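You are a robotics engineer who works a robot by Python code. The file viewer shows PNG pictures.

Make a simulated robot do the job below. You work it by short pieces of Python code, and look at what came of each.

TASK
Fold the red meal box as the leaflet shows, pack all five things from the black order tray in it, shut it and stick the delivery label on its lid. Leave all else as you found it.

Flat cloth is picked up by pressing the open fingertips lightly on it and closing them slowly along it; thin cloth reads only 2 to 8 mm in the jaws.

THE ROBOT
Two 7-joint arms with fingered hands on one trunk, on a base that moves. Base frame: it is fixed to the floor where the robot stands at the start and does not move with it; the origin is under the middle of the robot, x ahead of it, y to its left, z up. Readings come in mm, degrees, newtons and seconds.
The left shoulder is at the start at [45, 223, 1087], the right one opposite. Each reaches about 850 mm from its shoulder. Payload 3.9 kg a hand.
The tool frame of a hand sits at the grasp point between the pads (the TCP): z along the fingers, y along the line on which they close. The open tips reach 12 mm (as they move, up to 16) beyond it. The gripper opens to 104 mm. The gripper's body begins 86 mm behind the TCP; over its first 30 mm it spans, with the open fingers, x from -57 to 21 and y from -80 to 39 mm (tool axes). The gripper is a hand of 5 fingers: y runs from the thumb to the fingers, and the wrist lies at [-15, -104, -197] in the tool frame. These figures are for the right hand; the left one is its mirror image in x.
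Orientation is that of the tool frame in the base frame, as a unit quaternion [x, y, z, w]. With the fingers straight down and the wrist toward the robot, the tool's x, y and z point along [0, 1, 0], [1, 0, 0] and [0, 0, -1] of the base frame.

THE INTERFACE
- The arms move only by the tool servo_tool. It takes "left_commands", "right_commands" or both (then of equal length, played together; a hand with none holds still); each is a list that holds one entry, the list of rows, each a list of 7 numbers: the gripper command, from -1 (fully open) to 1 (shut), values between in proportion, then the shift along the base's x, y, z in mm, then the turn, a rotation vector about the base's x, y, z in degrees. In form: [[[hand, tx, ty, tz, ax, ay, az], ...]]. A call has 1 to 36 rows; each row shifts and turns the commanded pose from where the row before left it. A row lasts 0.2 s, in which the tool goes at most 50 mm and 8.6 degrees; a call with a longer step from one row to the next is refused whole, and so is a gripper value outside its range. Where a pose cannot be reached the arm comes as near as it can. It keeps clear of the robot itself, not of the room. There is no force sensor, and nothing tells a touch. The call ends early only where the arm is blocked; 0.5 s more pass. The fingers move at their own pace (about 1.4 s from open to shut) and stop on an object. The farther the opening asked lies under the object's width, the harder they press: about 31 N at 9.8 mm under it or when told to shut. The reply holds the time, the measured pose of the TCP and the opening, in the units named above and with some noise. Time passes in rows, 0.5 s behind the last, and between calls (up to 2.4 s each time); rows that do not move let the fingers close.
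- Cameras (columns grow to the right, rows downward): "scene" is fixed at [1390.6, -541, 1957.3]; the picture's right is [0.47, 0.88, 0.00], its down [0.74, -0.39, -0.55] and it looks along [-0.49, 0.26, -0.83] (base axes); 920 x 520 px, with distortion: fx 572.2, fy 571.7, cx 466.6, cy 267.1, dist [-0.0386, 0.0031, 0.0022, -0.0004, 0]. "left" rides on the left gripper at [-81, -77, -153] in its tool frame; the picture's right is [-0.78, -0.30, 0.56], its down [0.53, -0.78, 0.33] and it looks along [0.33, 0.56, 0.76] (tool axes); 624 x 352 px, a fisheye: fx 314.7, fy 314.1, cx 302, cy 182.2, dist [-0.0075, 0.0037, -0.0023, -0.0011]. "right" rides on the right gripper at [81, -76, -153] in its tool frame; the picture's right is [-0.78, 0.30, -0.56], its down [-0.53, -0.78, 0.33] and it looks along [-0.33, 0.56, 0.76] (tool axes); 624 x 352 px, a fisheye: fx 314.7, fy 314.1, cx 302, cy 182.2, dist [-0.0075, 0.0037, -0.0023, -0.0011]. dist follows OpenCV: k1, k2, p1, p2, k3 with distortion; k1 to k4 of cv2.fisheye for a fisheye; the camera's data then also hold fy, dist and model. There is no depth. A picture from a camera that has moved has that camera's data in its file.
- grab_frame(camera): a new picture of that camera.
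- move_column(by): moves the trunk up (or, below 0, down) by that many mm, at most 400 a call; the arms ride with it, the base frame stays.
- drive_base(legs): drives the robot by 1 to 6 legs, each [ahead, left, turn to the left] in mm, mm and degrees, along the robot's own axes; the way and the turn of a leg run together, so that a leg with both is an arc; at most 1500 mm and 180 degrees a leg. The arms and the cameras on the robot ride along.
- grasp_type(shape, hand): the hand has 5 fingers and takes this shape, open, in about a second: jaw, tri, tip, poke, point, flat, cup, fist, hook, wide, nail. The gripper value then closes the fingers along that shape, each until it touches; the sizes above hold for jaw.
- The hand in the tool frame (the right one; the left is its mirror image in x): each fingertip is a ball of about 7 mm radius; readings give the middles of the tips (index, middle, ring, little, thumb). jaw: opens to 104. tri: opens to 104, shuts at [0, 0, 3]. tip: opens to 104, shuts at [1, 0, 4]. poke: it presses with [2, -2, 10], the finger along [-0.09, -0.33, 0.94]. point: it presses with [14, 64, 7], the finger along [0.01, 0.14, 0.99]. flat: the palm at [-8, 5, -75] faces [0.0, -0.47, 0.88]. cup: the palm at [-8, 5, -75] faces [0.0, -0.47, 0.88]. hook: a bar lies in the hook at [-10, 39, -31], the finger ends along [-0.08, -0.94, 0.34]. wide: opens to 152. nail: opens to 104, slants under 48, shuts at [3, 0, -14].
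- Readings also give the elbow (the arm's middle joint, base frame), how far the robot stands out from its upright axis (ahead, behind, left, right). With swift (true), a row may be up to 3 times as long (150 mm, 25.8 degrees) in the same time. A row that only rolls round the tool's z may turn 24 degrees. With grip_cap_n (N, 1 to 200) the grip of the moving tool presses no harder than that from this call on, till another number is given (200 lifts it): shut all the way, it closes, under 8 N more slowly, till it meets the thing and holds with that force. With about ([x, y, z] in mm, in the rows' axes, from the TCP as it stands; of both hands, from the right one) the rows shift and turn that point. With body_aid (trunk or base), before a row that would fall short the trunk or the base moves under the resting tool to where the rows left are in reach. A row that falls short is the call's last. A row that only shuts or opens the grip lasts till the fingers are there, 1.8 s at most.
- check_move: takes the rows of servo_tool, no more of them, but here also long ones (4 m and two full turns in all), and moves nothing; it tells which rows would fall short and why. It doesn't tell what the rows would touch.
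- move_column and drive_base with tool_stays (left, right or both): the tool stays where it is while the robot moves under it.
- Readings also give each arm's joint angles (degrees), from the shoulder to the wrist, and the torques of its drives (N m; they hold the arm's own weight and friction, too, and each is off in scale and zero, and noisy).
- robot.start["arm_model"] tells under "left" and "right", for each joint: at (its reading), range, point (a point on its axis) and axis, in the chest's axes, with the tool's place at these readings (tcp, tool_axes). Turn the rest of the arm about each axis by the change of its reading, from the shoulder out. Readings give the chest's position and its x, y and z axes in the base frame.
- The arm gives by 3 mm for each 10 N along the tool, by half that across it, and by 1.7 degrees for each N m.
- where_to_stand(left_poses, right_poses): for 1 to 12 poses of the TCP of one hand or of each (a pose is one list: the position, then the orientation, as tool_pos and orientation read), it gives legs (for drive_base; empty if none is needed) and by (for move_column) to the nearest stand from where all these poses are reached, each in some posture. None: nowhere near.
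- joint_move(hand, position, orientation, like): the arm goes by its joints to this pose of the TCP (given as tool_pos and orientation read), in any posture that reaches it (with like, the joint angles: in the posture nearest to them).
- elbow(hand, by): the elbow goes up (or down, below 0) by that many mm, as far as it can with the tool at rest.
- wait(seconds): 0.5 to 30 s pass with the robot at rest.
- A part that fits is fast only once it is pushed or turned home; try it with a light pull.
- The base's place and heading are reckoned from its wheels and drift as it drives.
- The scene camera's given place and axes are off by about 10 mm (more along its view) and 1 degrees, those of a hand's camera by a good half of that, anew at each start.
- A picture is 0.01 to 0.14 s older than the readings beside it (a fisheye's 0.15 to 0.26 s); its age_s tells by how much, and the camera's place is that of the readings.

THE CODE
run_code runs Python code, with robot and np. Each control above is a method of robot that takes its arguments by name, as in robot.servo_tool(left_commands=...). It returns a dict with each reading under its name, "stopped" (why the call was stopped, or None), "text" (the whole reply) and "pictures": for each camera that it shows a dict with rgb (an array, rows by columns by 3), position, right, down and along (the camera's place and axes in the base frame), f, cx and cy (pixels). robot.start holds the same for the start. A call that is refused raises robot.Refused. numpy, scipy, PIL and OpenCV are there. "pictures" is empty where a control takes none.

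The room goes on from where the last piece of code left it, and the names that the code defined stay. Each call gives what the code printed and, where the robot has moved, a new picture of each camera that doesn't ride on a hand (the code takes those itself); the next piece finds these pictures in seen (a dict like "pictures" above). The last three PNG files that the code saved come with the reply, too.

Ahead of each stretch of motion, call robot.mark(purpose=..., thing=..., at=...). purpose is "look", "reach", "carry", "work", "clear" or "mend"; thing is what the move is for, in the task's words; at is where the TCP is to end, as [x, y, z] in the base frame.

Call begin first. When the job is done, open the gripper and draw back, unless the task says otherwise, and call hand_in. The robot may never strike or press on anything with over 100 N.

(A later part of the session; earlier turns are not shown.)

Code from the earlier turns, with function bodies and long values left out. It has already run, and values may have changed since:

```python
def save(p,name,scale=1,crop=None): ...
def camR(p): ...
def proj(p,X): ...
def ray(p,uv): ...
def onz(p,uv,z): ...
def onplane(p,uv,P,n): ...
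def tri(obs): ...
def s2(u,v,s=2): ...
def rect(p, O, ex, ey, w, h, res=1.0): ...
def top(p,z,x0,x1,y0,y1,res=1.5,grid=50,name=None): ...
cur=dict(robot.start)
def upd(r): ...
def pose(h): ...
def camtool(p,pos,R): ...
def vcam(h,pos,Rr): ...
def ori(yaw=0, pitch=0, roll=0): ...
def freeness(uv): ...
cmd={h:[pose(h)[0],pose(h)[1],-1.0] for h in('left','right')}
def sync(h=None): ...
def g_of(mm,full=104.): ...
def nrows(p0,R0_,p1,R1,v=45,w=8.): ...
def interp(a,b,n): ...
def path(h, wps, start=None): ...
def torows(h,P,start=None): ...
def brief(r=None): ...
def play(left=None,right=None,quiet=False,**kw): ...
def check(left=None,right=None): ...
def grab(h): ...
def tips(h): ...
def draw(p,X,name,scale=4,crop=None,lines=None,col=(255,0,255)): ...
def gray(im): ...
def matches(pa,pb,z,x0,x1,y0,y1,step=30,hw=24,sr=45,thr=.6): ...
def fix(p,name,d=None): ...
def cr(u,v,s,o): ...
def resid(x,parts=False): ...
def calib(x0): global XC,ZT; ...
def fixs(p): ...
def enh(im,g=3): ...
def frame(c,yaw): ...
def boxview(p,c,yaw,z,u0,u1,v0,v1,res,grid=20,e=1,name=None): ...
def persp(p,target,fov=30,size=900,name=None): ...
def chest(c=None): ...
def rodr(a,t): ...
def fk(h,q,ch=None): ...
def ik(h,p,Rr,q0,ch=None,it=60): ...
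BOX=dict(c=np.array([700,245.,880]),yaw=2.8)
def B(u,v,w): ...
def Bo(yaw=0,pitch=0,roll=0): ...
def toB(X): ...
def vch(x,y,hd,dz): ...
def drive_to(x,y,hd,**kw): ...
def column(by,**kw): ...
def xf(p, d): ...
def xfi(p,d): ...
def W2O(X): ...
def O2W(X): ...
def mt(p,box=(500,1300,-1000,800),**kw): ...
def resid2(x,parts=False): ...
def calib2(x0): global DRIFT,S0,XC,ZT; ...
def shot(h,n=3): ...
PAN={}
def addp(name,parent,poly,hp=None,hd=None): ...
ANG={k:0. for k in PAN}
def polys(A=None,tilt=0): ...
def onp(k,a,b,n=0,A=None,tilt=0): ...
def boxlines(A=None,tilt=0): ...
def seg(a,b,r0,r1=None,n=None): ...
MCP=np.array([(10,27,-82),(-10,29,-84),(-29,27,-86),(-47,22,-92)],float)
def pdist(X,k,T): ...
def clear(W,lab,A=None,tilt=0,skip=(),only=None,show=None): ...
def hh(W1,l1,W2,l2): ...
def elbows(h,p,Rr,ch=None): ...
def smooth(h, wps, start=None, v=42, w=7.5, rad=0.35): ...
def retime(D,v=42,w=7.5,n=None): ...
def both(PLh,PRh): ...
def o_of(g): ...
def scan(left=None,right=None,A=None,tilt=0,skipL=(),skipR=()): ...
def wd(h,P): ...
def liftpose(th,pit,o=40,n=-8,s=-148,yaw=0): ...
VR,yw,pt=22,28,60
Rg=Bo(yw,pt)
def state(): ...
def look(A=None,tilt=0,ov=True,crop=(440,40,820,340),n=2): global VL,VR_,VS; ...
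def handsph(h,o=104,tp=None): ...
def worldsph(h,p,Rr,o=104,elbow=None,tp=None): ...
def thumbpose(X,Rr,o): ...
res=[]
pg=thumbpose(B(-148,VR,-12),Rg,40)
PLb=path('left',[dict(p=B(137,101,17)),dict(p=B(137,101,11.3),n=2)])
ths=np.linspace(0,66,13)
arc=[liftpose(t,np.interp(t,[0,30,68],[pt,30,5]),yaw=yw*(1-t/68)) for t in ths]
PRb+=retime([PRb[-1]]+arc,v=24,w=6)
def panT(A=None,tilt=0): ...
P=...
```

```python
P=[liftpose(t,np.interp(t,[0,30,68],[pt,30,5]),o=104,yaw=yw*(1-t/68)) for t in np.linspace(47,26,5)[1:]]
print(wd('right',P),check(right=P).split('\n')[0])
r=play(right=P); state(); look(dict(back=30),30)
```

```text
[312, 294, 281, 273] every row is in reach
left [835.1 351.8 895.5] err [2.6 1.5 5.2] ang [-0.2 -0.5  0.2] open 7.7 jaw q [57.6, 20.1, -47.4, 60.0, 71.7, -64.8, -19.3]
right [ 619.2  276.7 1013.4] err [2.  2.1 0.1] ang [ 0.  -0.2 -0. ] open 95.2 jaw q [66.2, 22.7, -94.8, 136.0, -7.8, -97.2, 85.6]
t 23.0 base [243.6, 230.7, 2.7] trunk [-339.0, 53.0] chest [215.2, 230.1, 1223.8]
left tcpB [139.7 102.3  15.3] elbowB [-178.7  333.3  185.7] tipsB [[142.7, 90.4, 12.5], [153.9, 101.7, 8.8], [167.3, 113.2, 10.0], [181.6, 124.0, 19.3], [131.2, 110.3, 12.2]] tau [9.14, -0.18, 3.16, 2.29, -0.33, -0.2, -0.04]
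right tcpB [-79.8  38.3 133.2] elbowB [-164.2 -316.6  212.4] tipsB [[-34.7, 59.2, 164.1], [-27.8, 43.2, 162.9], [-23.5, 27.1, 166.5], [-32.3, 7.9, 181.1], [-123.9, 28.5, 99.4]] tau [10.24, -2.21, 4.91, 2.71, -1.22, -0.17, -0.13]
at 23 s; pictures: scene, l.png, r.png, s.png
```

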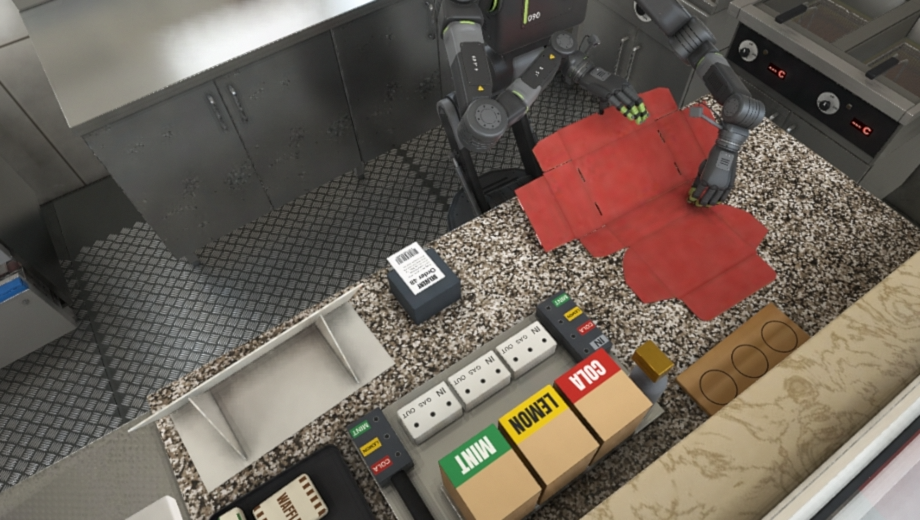

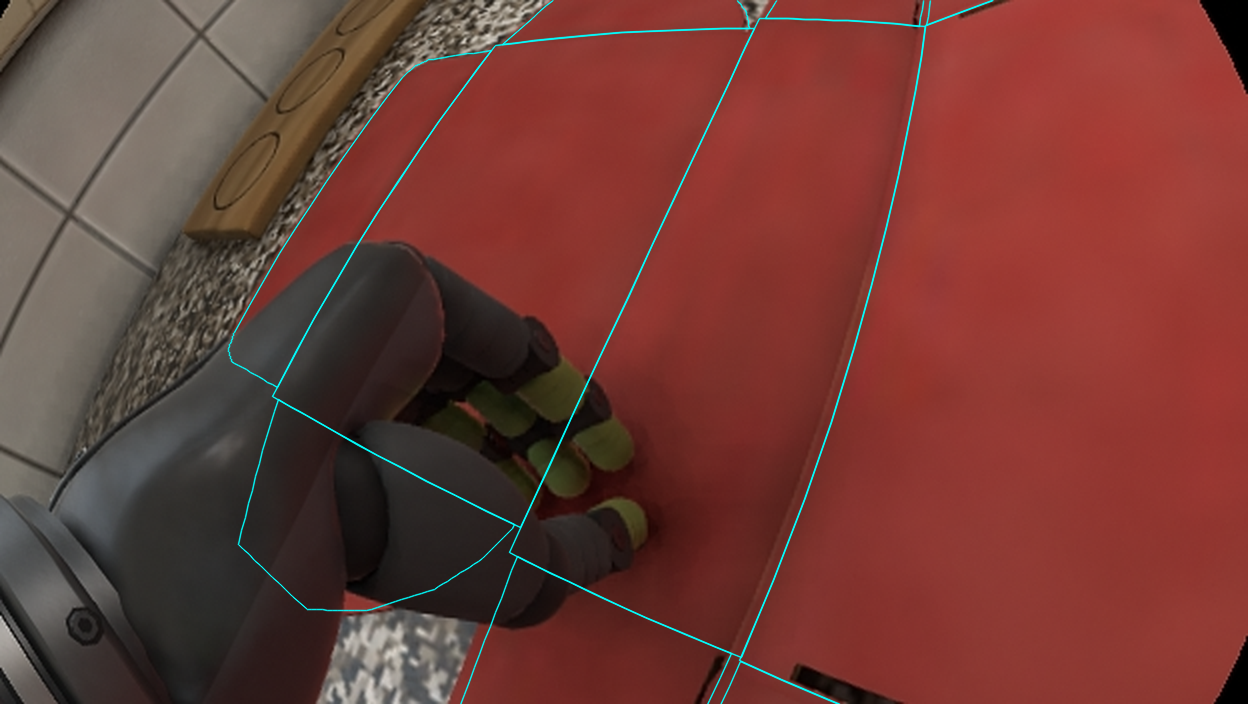

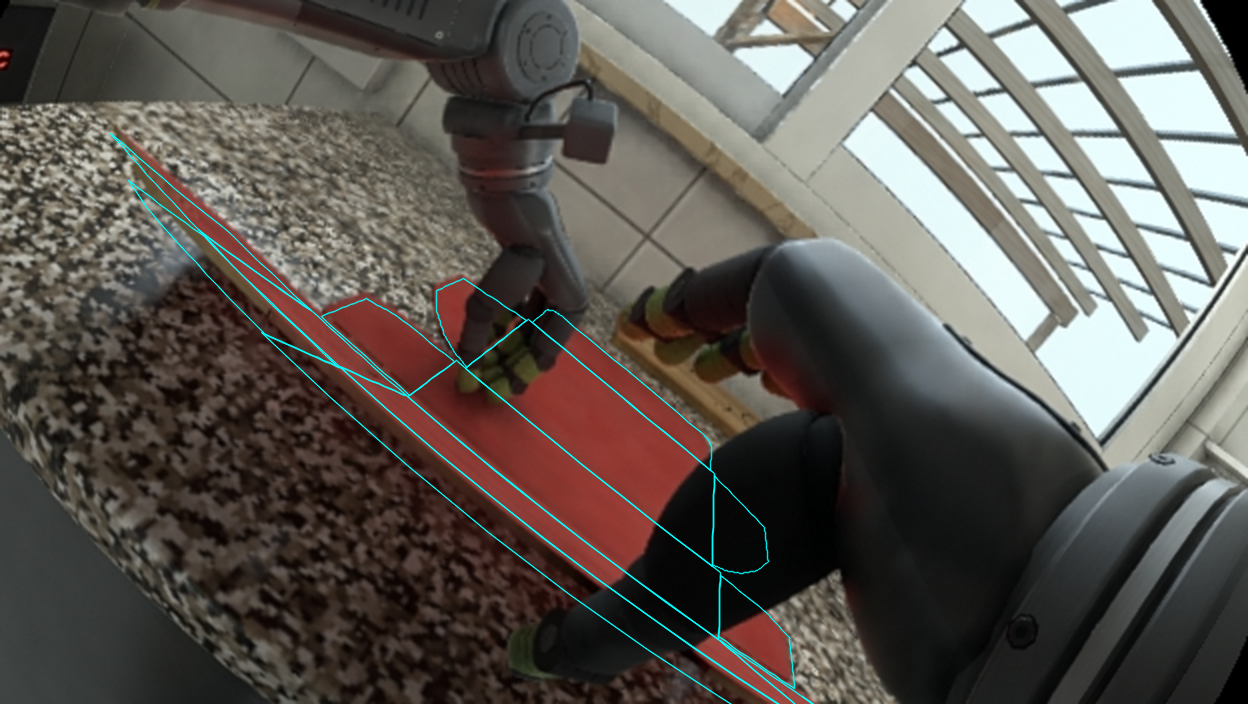

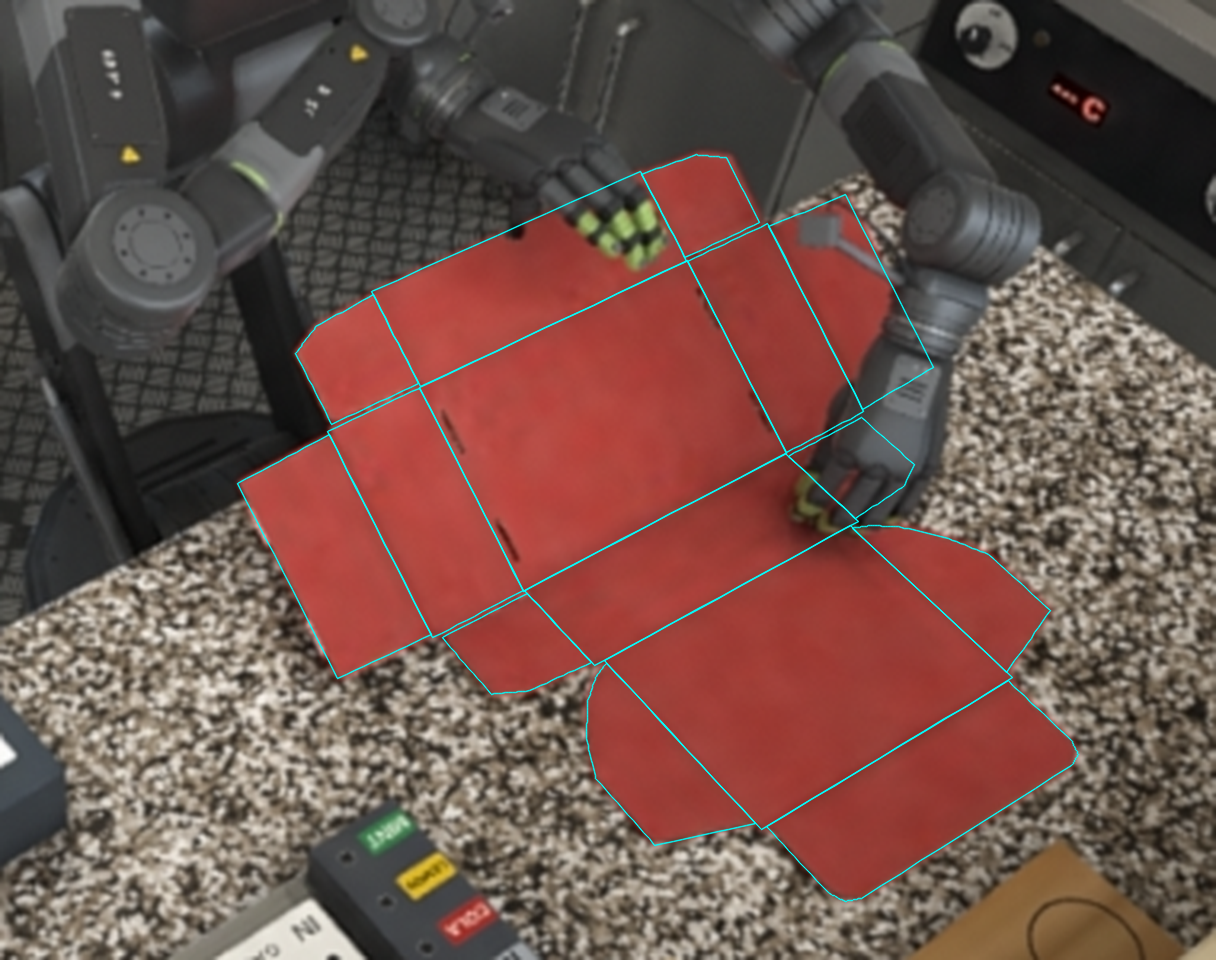

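```python
print(cur['right_fingertips'])
W,lab=worldsph('right',*pose('right'),tp=np.array(cur['right_fingertips']))
print(clear(W,lab,dict(back=31),31,show=6))
im=np.clip((VR_['rgb']/255.)**.5*255,0,255); q=dict(VR_); q['rgb']=im
save(q,'a.png',5,(180,170,450,352))
```

```text
[[6.6, 58.1, 2.1], [-10.7, 58.9, 4.2], [-27.4, 60.4, 0.9], [-43.1, 56.9, -19.1], [3.8, -56.3, 2.6]]
[(4.4, 'thumb', 'front'), (16.5, 'tip4', 'front'), (54.8, 'tip4', 'base'), (58.8, 'thumb', 'base'), (66.9, 'palm', 'front'), (69.0, 'tip0', 'front')]
at 23 s; pictures: a.png
```

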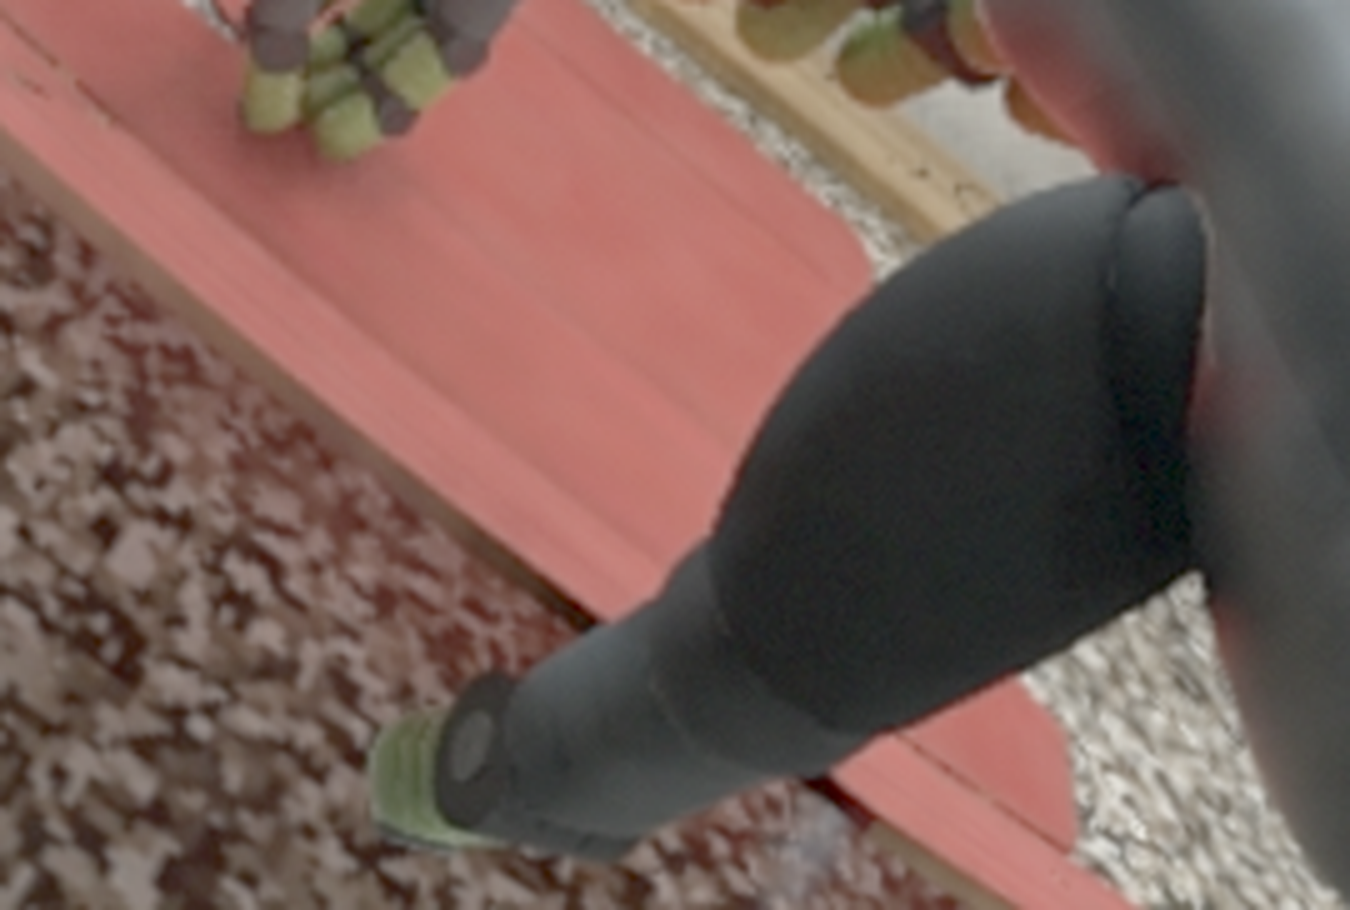

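```python
P=[liftpose(t,np.interp(t,[0,30,68],[pt,30,5]),o=104,yaw=yw*(1-t/68),s=s) for t,s in ((22,-154),(18,-157),(15,-157))]
print(wd('right',P),check(right=P).split('\n')[0])
r=play(right=P); state(); print(cur['right_fingertips']); look(dict(back=25),25)
```

```text
[267, 268, 274] every row is in reach
left [835.  351.9 895.5] err [2.5 1.6 5.2] ang [-0.1 -0.4  0.2] open 7.7 jaw q [57.6, 20.1, -47.4, 60.0, 71.7, -64.8, -19.4]
right [586.9 275.2 982.6] err [1.2 1.5 1.1] ang [-0.  -0.2 -0. ] open 98.1 jaw q [60.3, 25.2, -109.4, 135.8, -34.2, -93.8, 91.3]
t 24.4 base [243.6, 230.7, 2.7] trunk [-339.0, 53.0] chest [215.2, 230.1, 1224.0]
left tcpB [139.6 102.4  15.3] elbowB [-178.7  333.3  185.7] tipsB [[142.6, 90.5, 12.5], [153.8, 101.8, 8.8], [167.2, 113.3, 10.0], [181.5, 124.1, 19.2], [131.1, 110.4, 12.2]] tau [8.59, -0.8, 3.1, 2.77, -0.29, -0.07, -0.05]
right tcpB [-112.1   38.4  102.4] elbowB [-186.8 -335.1  184.2] tipsB [[-75.2, 60.4, 142.1], [-66.8, 45.1, 141.2], [-61.8, 29.1, 144.7], [-71.4, 8.3, 156.3], [-150.0, 23.2, 59.8]] tau [8.24, -1.45, 4.61, 3.96, -1.1, -0.15, -0.13]
[[6.6, 58.1, 2.1], [-10.7, 58.9, 4.2], [-27.4, 60.4, 0.9], [-43.1, 56.9, -19.1], [0.1, -59.0, 1.1]]
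at 25 s; pictures: scene, l.png, r.png, s.png
```

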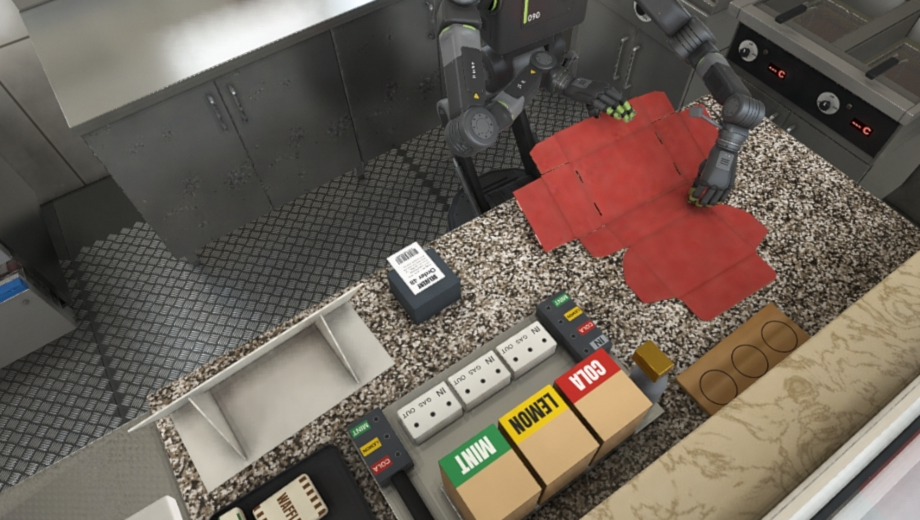

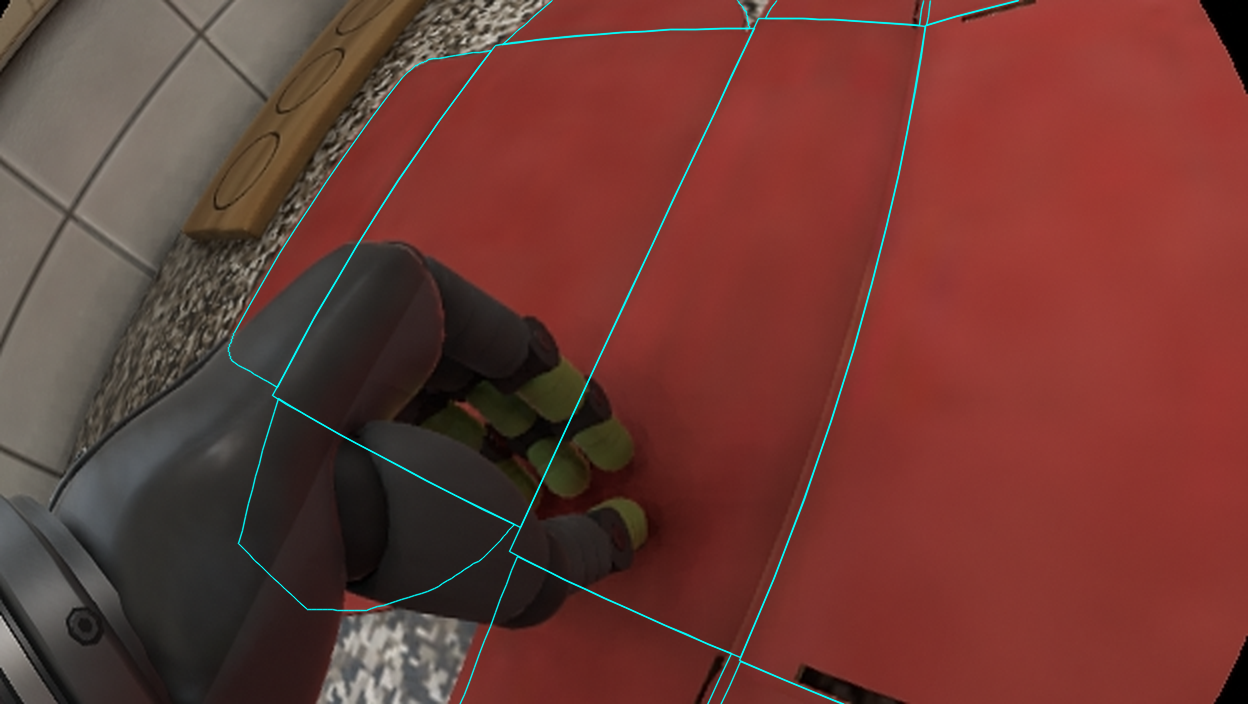

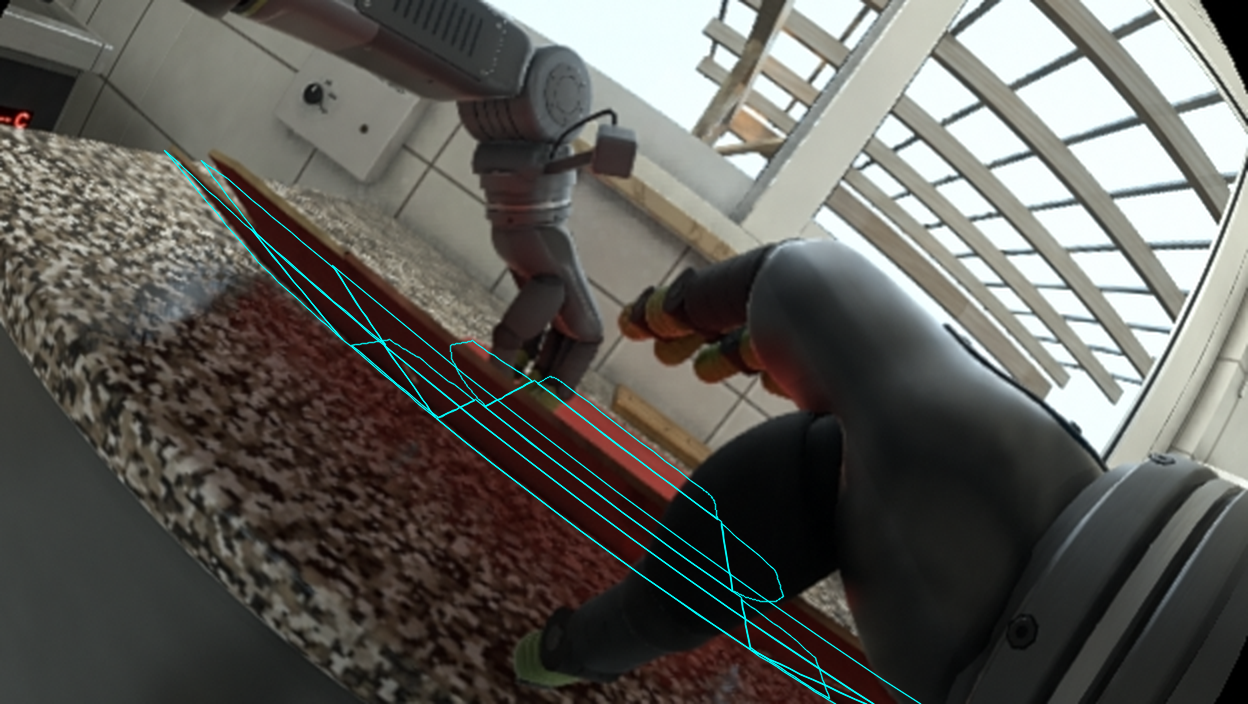

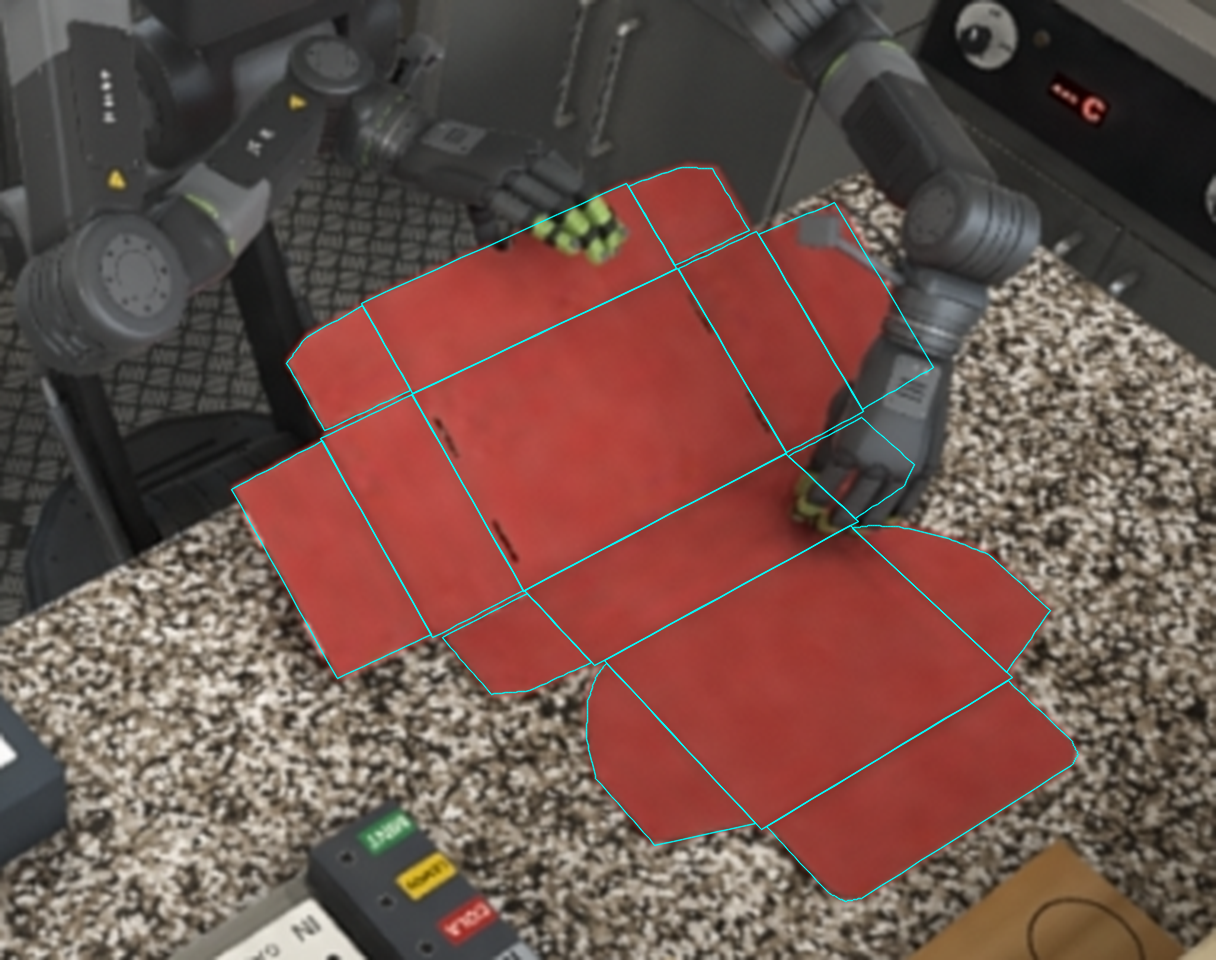

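```python
def tippose(X,Rr,o,h='right',i=4):
    t=o/104; tp=np.array([[6,7,4],[-11,7,4],[-27,8,0],[-42,10,-12],[0,-8,3]])*(1-t)+np.array([[6,59,3],[-11,59,4],[-28,60,0],[-43,57,-19],[0,-60,2]])*t
    v=tp[i]*([-1,1,1] if h=='left' else 1); return np.array(X)-Rr.apply(v)
endR=liftpose(-5.5,60,o=30,yaw=28,s=-152)
PRc=[cmd['right']]*1+retime([cmd['right']]+[liftpose(t,np.interp(t,[-5.5,15],[60,45]),o=o,yaw=np.interp(t,[-5.5,15],[28,21.8]),s=s) for t,o,s in((10,80,-156),(3,52,-154),(-5.5,30,-152))],n=8)
PRc+=[PRc[-1]]*2
RLp=Bo(-40,38,0)
pl_=tippose(B(12,100,3+7-4.5),RLp,0,'left')
PLc=retime([cmd['left']]+smooth('left',[dict(p=B(128,103,60),r=25),dict(p=pl_+B(25,0,60)-B(0,0,0),R=Bo(-42,25,-3),r=25),dict(p=pl_+[0,0,12],R=RLp,g=g_of(3))]),n=9)
PLc+=path('left',[dict(p=pl_,n=2)],start=PLc[-1])
tl_=[]
for b in PRc:
    W,lab=worldsph('right',b[0],b[1],o_of(b[2])); th=27
    while th>0 and clear(W,lab,dict(back=27),th,only=['front','base'],skip=['thumb','tip4'])[0]<0 or (th>0 and toB(W[lab=='tip1'][0,:3])[2]<toB(onp('front',-120,0,tilt=th))[2]): th-=1
    tl_.append(th)
print(tl_)
scan(left=PLc,right=PRc,A=dict(back=27),tilt=tl_); print(wd('left',PLc),wd('right',PRc)); print(check(left=PLc,right=PRc).split('\n')[0])
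```

```text
[27, 27, 27, 25, 21, 16, 11, 5, 0, 0, 0]
0 l [131, 102, 38] (22.9, 'tip1', 'back') tab 27 r [-113, 37, 101] (39.7, 'thumb', 'front') tab 62 hh (123.0, 'cam', 'tip0')
1 l [116, 102, 56] (41.5, 'tip1', 'back') tab 45 r [-118, 36, 91] (27.3, 'tip0', 'front') tab 55 hh (127.2, 'cam', 'f0')
2 l [98, 101, 64] (45.0, 'tip4', 'base') tab 54 r [-124, 34, 80] (11.5, 'tip0', 'front') tab 50 hh (121.4, 'cam', 'f0')
3 l [81, 100, 67] (40.2, 'tip4', 'base') tab 56 r [-128, 33, 69] (2.5, 'tip0', 'front') tab 44 hh (112.5, 'cam', 'f0')
4 l [64, 99, 69] (38.2, 'tip4', 'base') tab 57 r [-132, 32, 56] (0.2, 'tip0', 'front') tab 38 hh (106.3, 'cam', 'f0')
5 l [49, 98, 67] (35.4, 'tip4', 'base') tab 54 r [-136, 30, 43] (1.7, 'tip0', 'front') tab 34 hh (101.4, 'cam', 'f0')
6 l [36, 97, 58] (28.8, 'tip4', 'base') tab 44 r [-139, 29, 28] (1.6, 'tip0', 'front') tab 31 hh (97.3, 'cam', 'f0')
7 l [25, 97, 43] (19.6, 'tip4', 'base') tab 29 r [-141, 28, 10] (2.5, 'tip0', 'front') tab 25 hh (94.8, 'cam', 'f0')
8 l [15, 97, 25] (7.1, 'tip4', 'base') tab 11 r [-142, 26, -8] (-0.4, 'tip1', 'front') tab 6 hh (92.6, 'cam', 'f0')
9 l [15, 97, 19] (1.1, 'tip4', 'base') tab 5 r [-142, 26, -8] (-0.4, 'tip1', 'front') tab 6 hh (90.2, 'cam', 'f0')
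10 l [15, 97, 13] (-4.9, 'tip4', 'base') tab -1 r [-142, 26, -8] (-0.4, 'tip1', 'front') tab 6 hh (88.1, 'cam', 'f0')
[555, 525, 491, 460, 432, 408, 393, 387, 390, 393, 397] [274, 280, 287, 296, 307, 319, 336, 358, 381, 381, 381]
every row is in reach
at 27 s; pictures: scene
```

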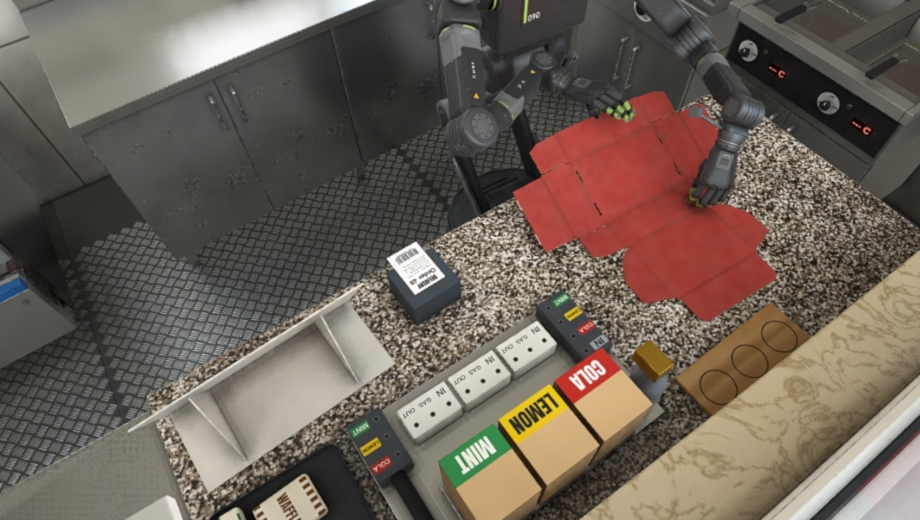

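```python
PRc=[cmd['right']]*1+retime([cmd['right']]+[liftpose(t,np.interp(t,[-5.5,15],[60,45]),o=o,yaw=np.interp(t,[-5.5,15],[28,21.8]),s=s) for t,o,s in((10,80,-158),(3,52,-158),(-4.5,30,-157))],n=8)
robot.mark(purpose='work',thing='red meal box: lay the base flat, which lifts the back wall',at=PLc[-1][0].tolist())
r=play(left=PLc,right=PRc); state(); print(cur['left_fingertips']); ANG['back']=27; look()
```

```text
left [710.9 343.3 898.7] err [-0.4  3.   5.7] ang [-0.4 -0.4 -0.1] open 1.3 jaw q [14.6, 39.2, -37.0, 110.2, 35.9, -20.2, 4.1]
right [550.7 262.4 875.4] err [-1.5  1.1 -0.5] ang [ 0.1 -0.3  0.3] open 31.1 jaw q [46.6, 27.6, -123.6, 114.2, -71.2, -87.3, 111.2]
t 30.5 base [243.5, 230.7, 2.7] trunk [-339.0, 53.0] chest [213.9, 229.4, 1224.9]
left tcpB [ 15.2 100.1  18.5] elbowB [-368.1  430.7   91.4] tipsB [[18.8, 89.8, 20.2], [29.7, 102.7, 21.8], [38.0, 116.3, 23.6], [43.2, 131.9, 36.0], [12.6, 102.3, 11.7]] tau [4.53, 2.65, 4.47, 4.18, 0.01, -0.01, -0.02]
right tcpB [-148.9   27.4   -4.8] elbowB [-242.  -350.1  129.7] tipsB [[-138.4, 39.5, 11.9], [-130.6, 24.9, 13.4], [-125.5, 10.2, 15.2], [-127.0, -9.3, 23.0], [-157.1, 23.1, -26.1]] tau [6.86, -0.54, 3.54, 4.48, -1.15, -0.44, -0.06]
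[[-5.6, 8.4, 4.5], [11.3, 9.4, 3.3], [27.0, 8.7, 0.4], [42.3, 11.7, -13.2], [0.0, -6.9, 3.2]]
at 31 s; pictures: scene, l.png, r.png, s.png
```

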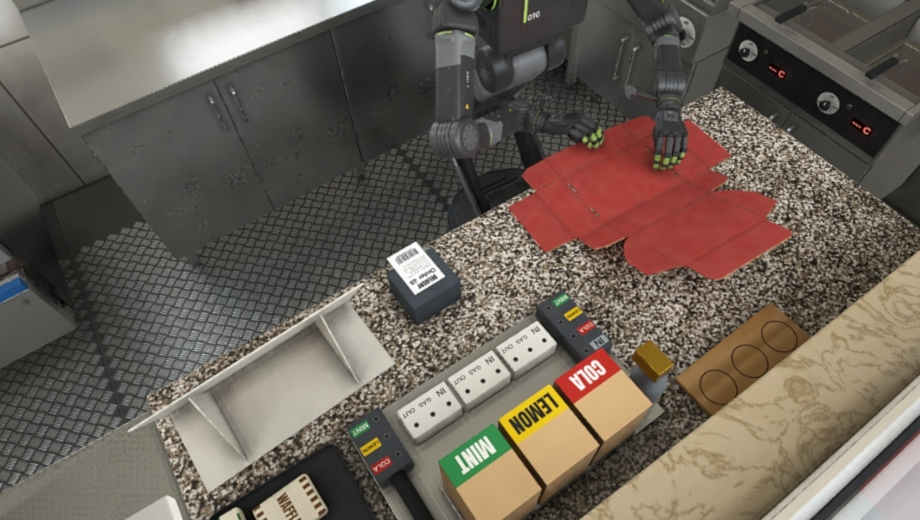

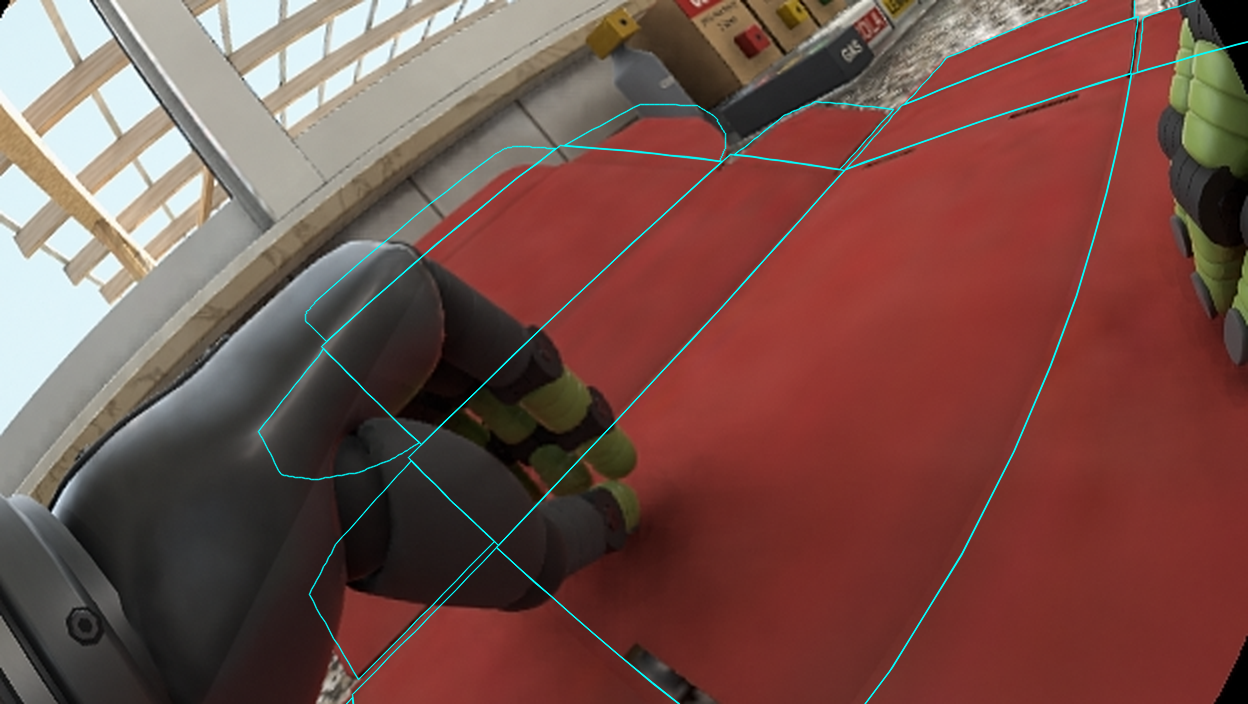

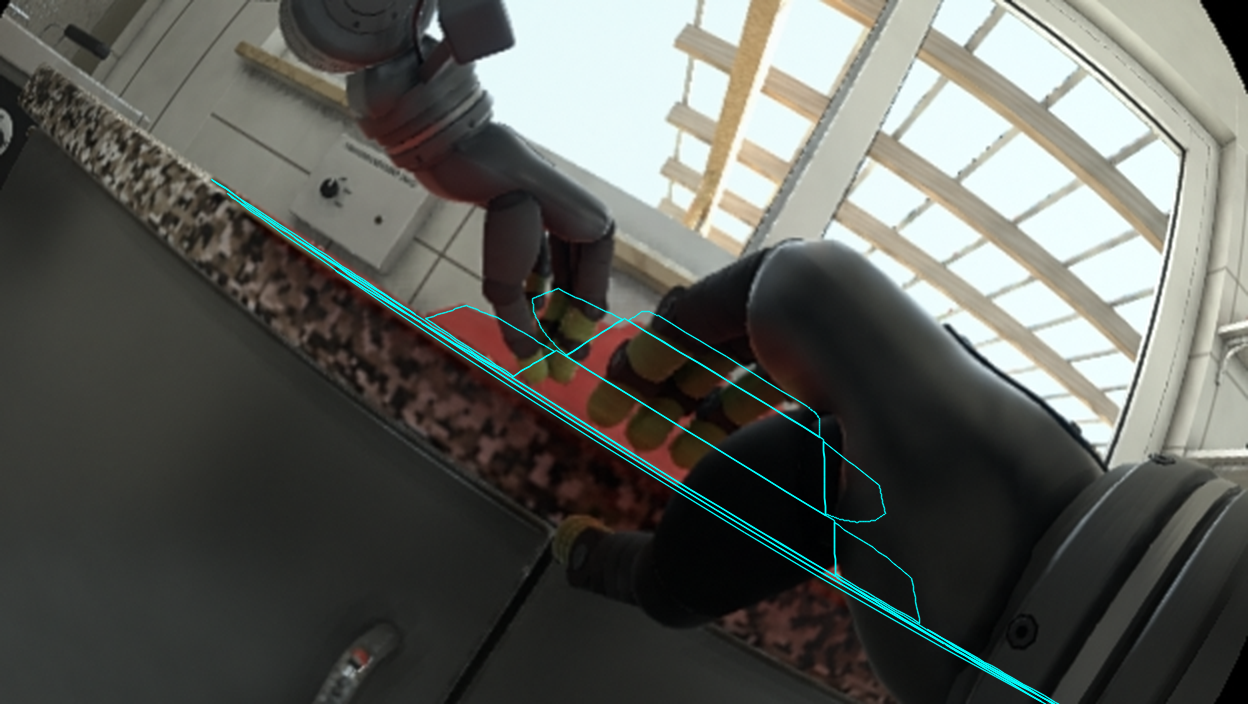

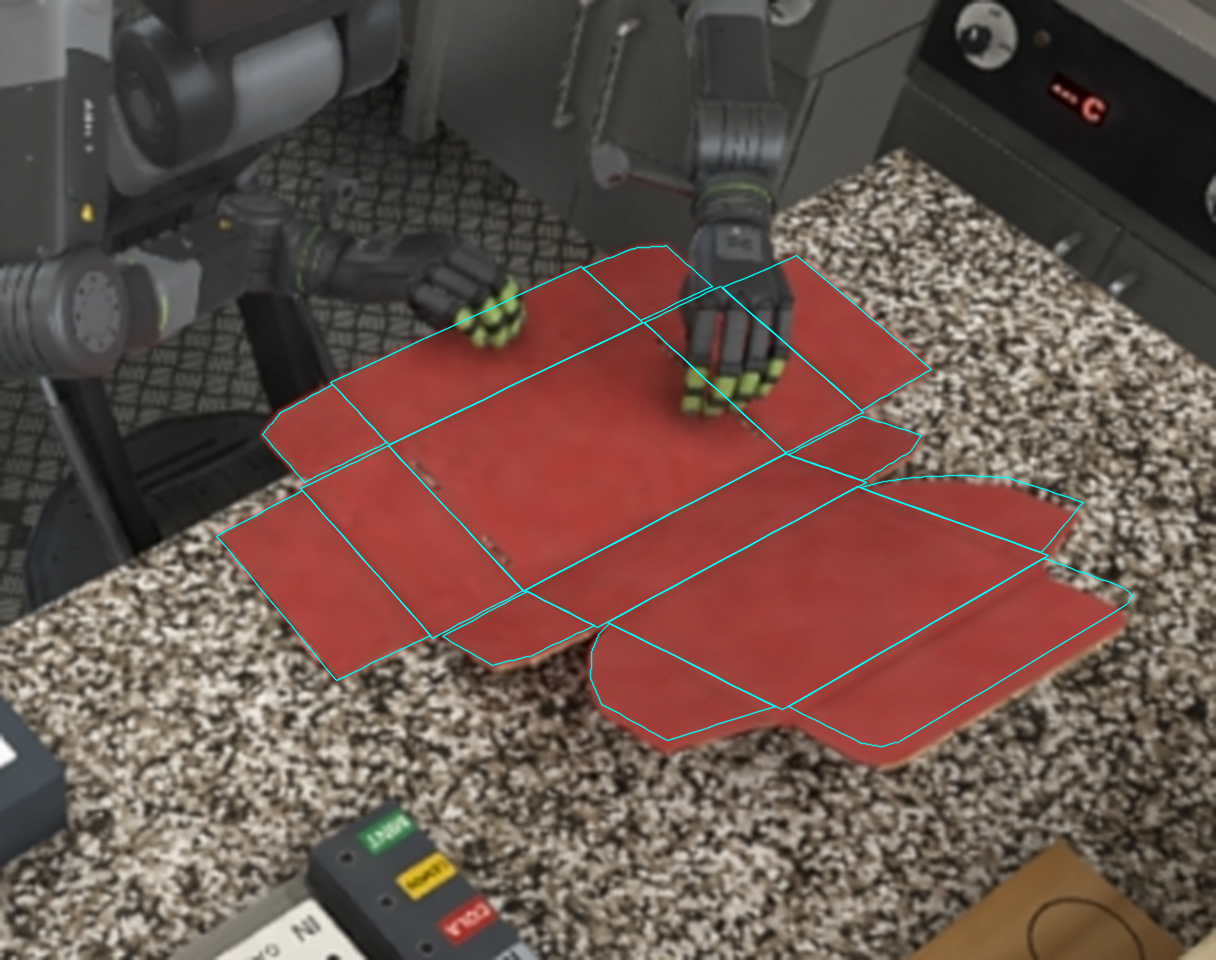

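```python
ANG['lid']=-4
def shape(h,s):
    r=upd(robot.grasp_type(shape=s,hand=h)); cmd[h][2]=-1.; print(r['stopped'],cur[h+'_fingertips'],cur[h+'_opening']); return r
P=smooth('right',[dict(p=B(-184,20,10),g=g_of(40),r=20),dict(p=B(-180,0,62),R=Bo(20,58),r=35),dict(p=B(90,-150,170),R=Bo(0,25),g=-1)])
scan(right=P); print(wd('right',P),check(right=P).split('\n')[0])
```

```text
0 r [-181, 18, 16] (18.2, 'tip4', 'front') tab 51 hh (90.1, 'cam', 'f0')
1 r [-177, 2, 53] (26.0, 'tip4', 'front') tab 73 hh (98.5, 'cam', 'f0')
2 r [-149, -17, 75] (37.9, 'tip4', 'front') tab 63 hh (121.4, 'cam', 'f0')
3 r [-114, -36, 88] (49.7, 'tip4', 'front') tab 57 hh (136.3, 'palm', 'tip0')
4 r [-80, -55, 102] (62.1, 'tip4', 'front') tab 66 hh (141.4, 'palm', 'tip0')
5 r [-46, -74, 115] (75.1, 'tip4', 'base') tab 79 hh (154.6, 'f0', 'tip0')
6 r [-12, -93, 129] (88.7, 'tip4', 'base') tab 92 hh (170.9, 'cam', 'cam')
7 r [22, -112, 143] (102.9, 'tip4', 'base') tab 107 hh (194.0, 'f0', 'tip4')
8 r [56, -131, 156] (117.8, 'tip4', 'base') tab 122 hh (211.7, 'f0', 'tip4')
9 r [90, -150, 170] (133.3, 'tip4', 'sideR') tab 137 hh (227.8, 'palm', 'cam')
[346, 307, 281, 267, 261, 265, 278, 301, 331, 367] every row is in reach
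at 31 s; pictures: scene
```

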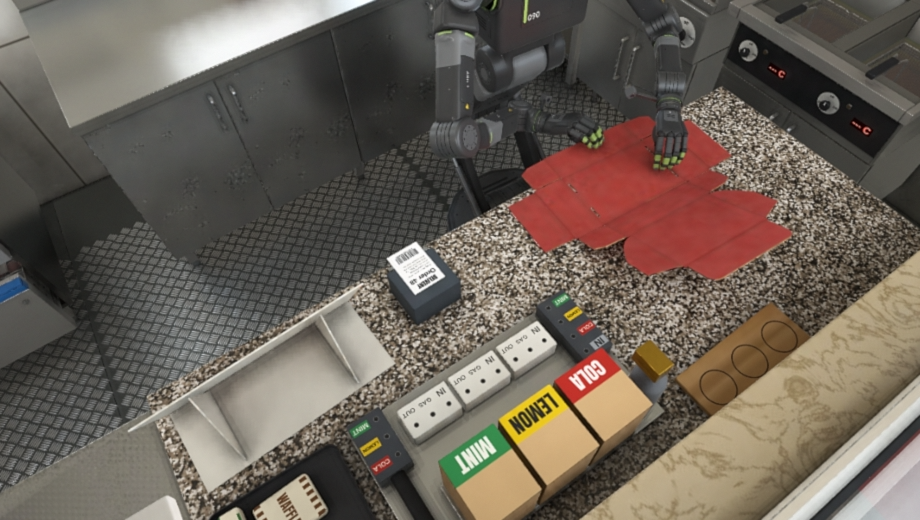

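```python
P=smooth('right',[dict(p=B(-184,20,8),g=g_of(40),r=16),dict(p=B(-180,0,62),R=Bo(20,58),r=35),dict(p=B(255,-152,165),R=Bo(-8,22),g=g_of(80))])
robot.mark(purpose='reach',thing='red meal box: lid',at=P[-1][0].tolist())
print(wd('right',P))
r=play(right=P); shape('right','hook'); state(); look()
```

```text
[349, 312, 291, 287, 288, 297, 311, 332, 358, 388, 421, 458, 498, 539]
left [712.  340.6 900. ] err [0.7 0.3 7. ] ang [-0.5 -0.2 -0. ] open 3.6 jaw q [14.7, 39.1, -36.8, 110.5, 35.9, -20.4, 4.2]
right [ 963.4  104.4 1045. ] err [ 0.2  0.8 -0.2] ang [ 0.  -0.1  0.2] open 78.9 jaw q [84.5, 26.6, -85.9, 71.4, 31.2, -58.1, 68.9]
t 34.6 base [243.5, 230.7, 2.7] trunk [-339.0, 53.0] chest [214.9, 229.0, 1225.6]
None [[8.9, 33.3, -16.0], [-10.0, 37.1, -10.1], [-27.4, 33.6, -13.7], [-46.5, 24.7, -26.2], [49.0, 49.6, -42.5]] 40.2
left tcpB [15.8 97.7 20. ] elbowB [-368.1  430.7   91.4] tipsB [[19.4, 87.4, 21.7], [30.3, 100.3, 23.2], [38.6, 113.8, 25.0], [43.7, 129.5, 37.4], [11.7, 101.5, 12.1]] tau [3.46, 3.34, 3.75, 2.62, -0.15, -0.58, -0.15]
right tcpB [ 255.3 -151.6  165.2] elbowB [-146.4 -338.9  315.2] tipsB [[281.1, -146.2, 192.6], [284.2, -165.7, 188.5], [277.2, -182.4, 190.5], [261.8, -199.5, 198.7], [291.6, -107.2, 223.3]] tau [17.47, -1.35, 6.19, 0.45, -0.84, 0.2, -0.04]
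at 36 s; pictures: scene, l.png, r.png, s.png
```

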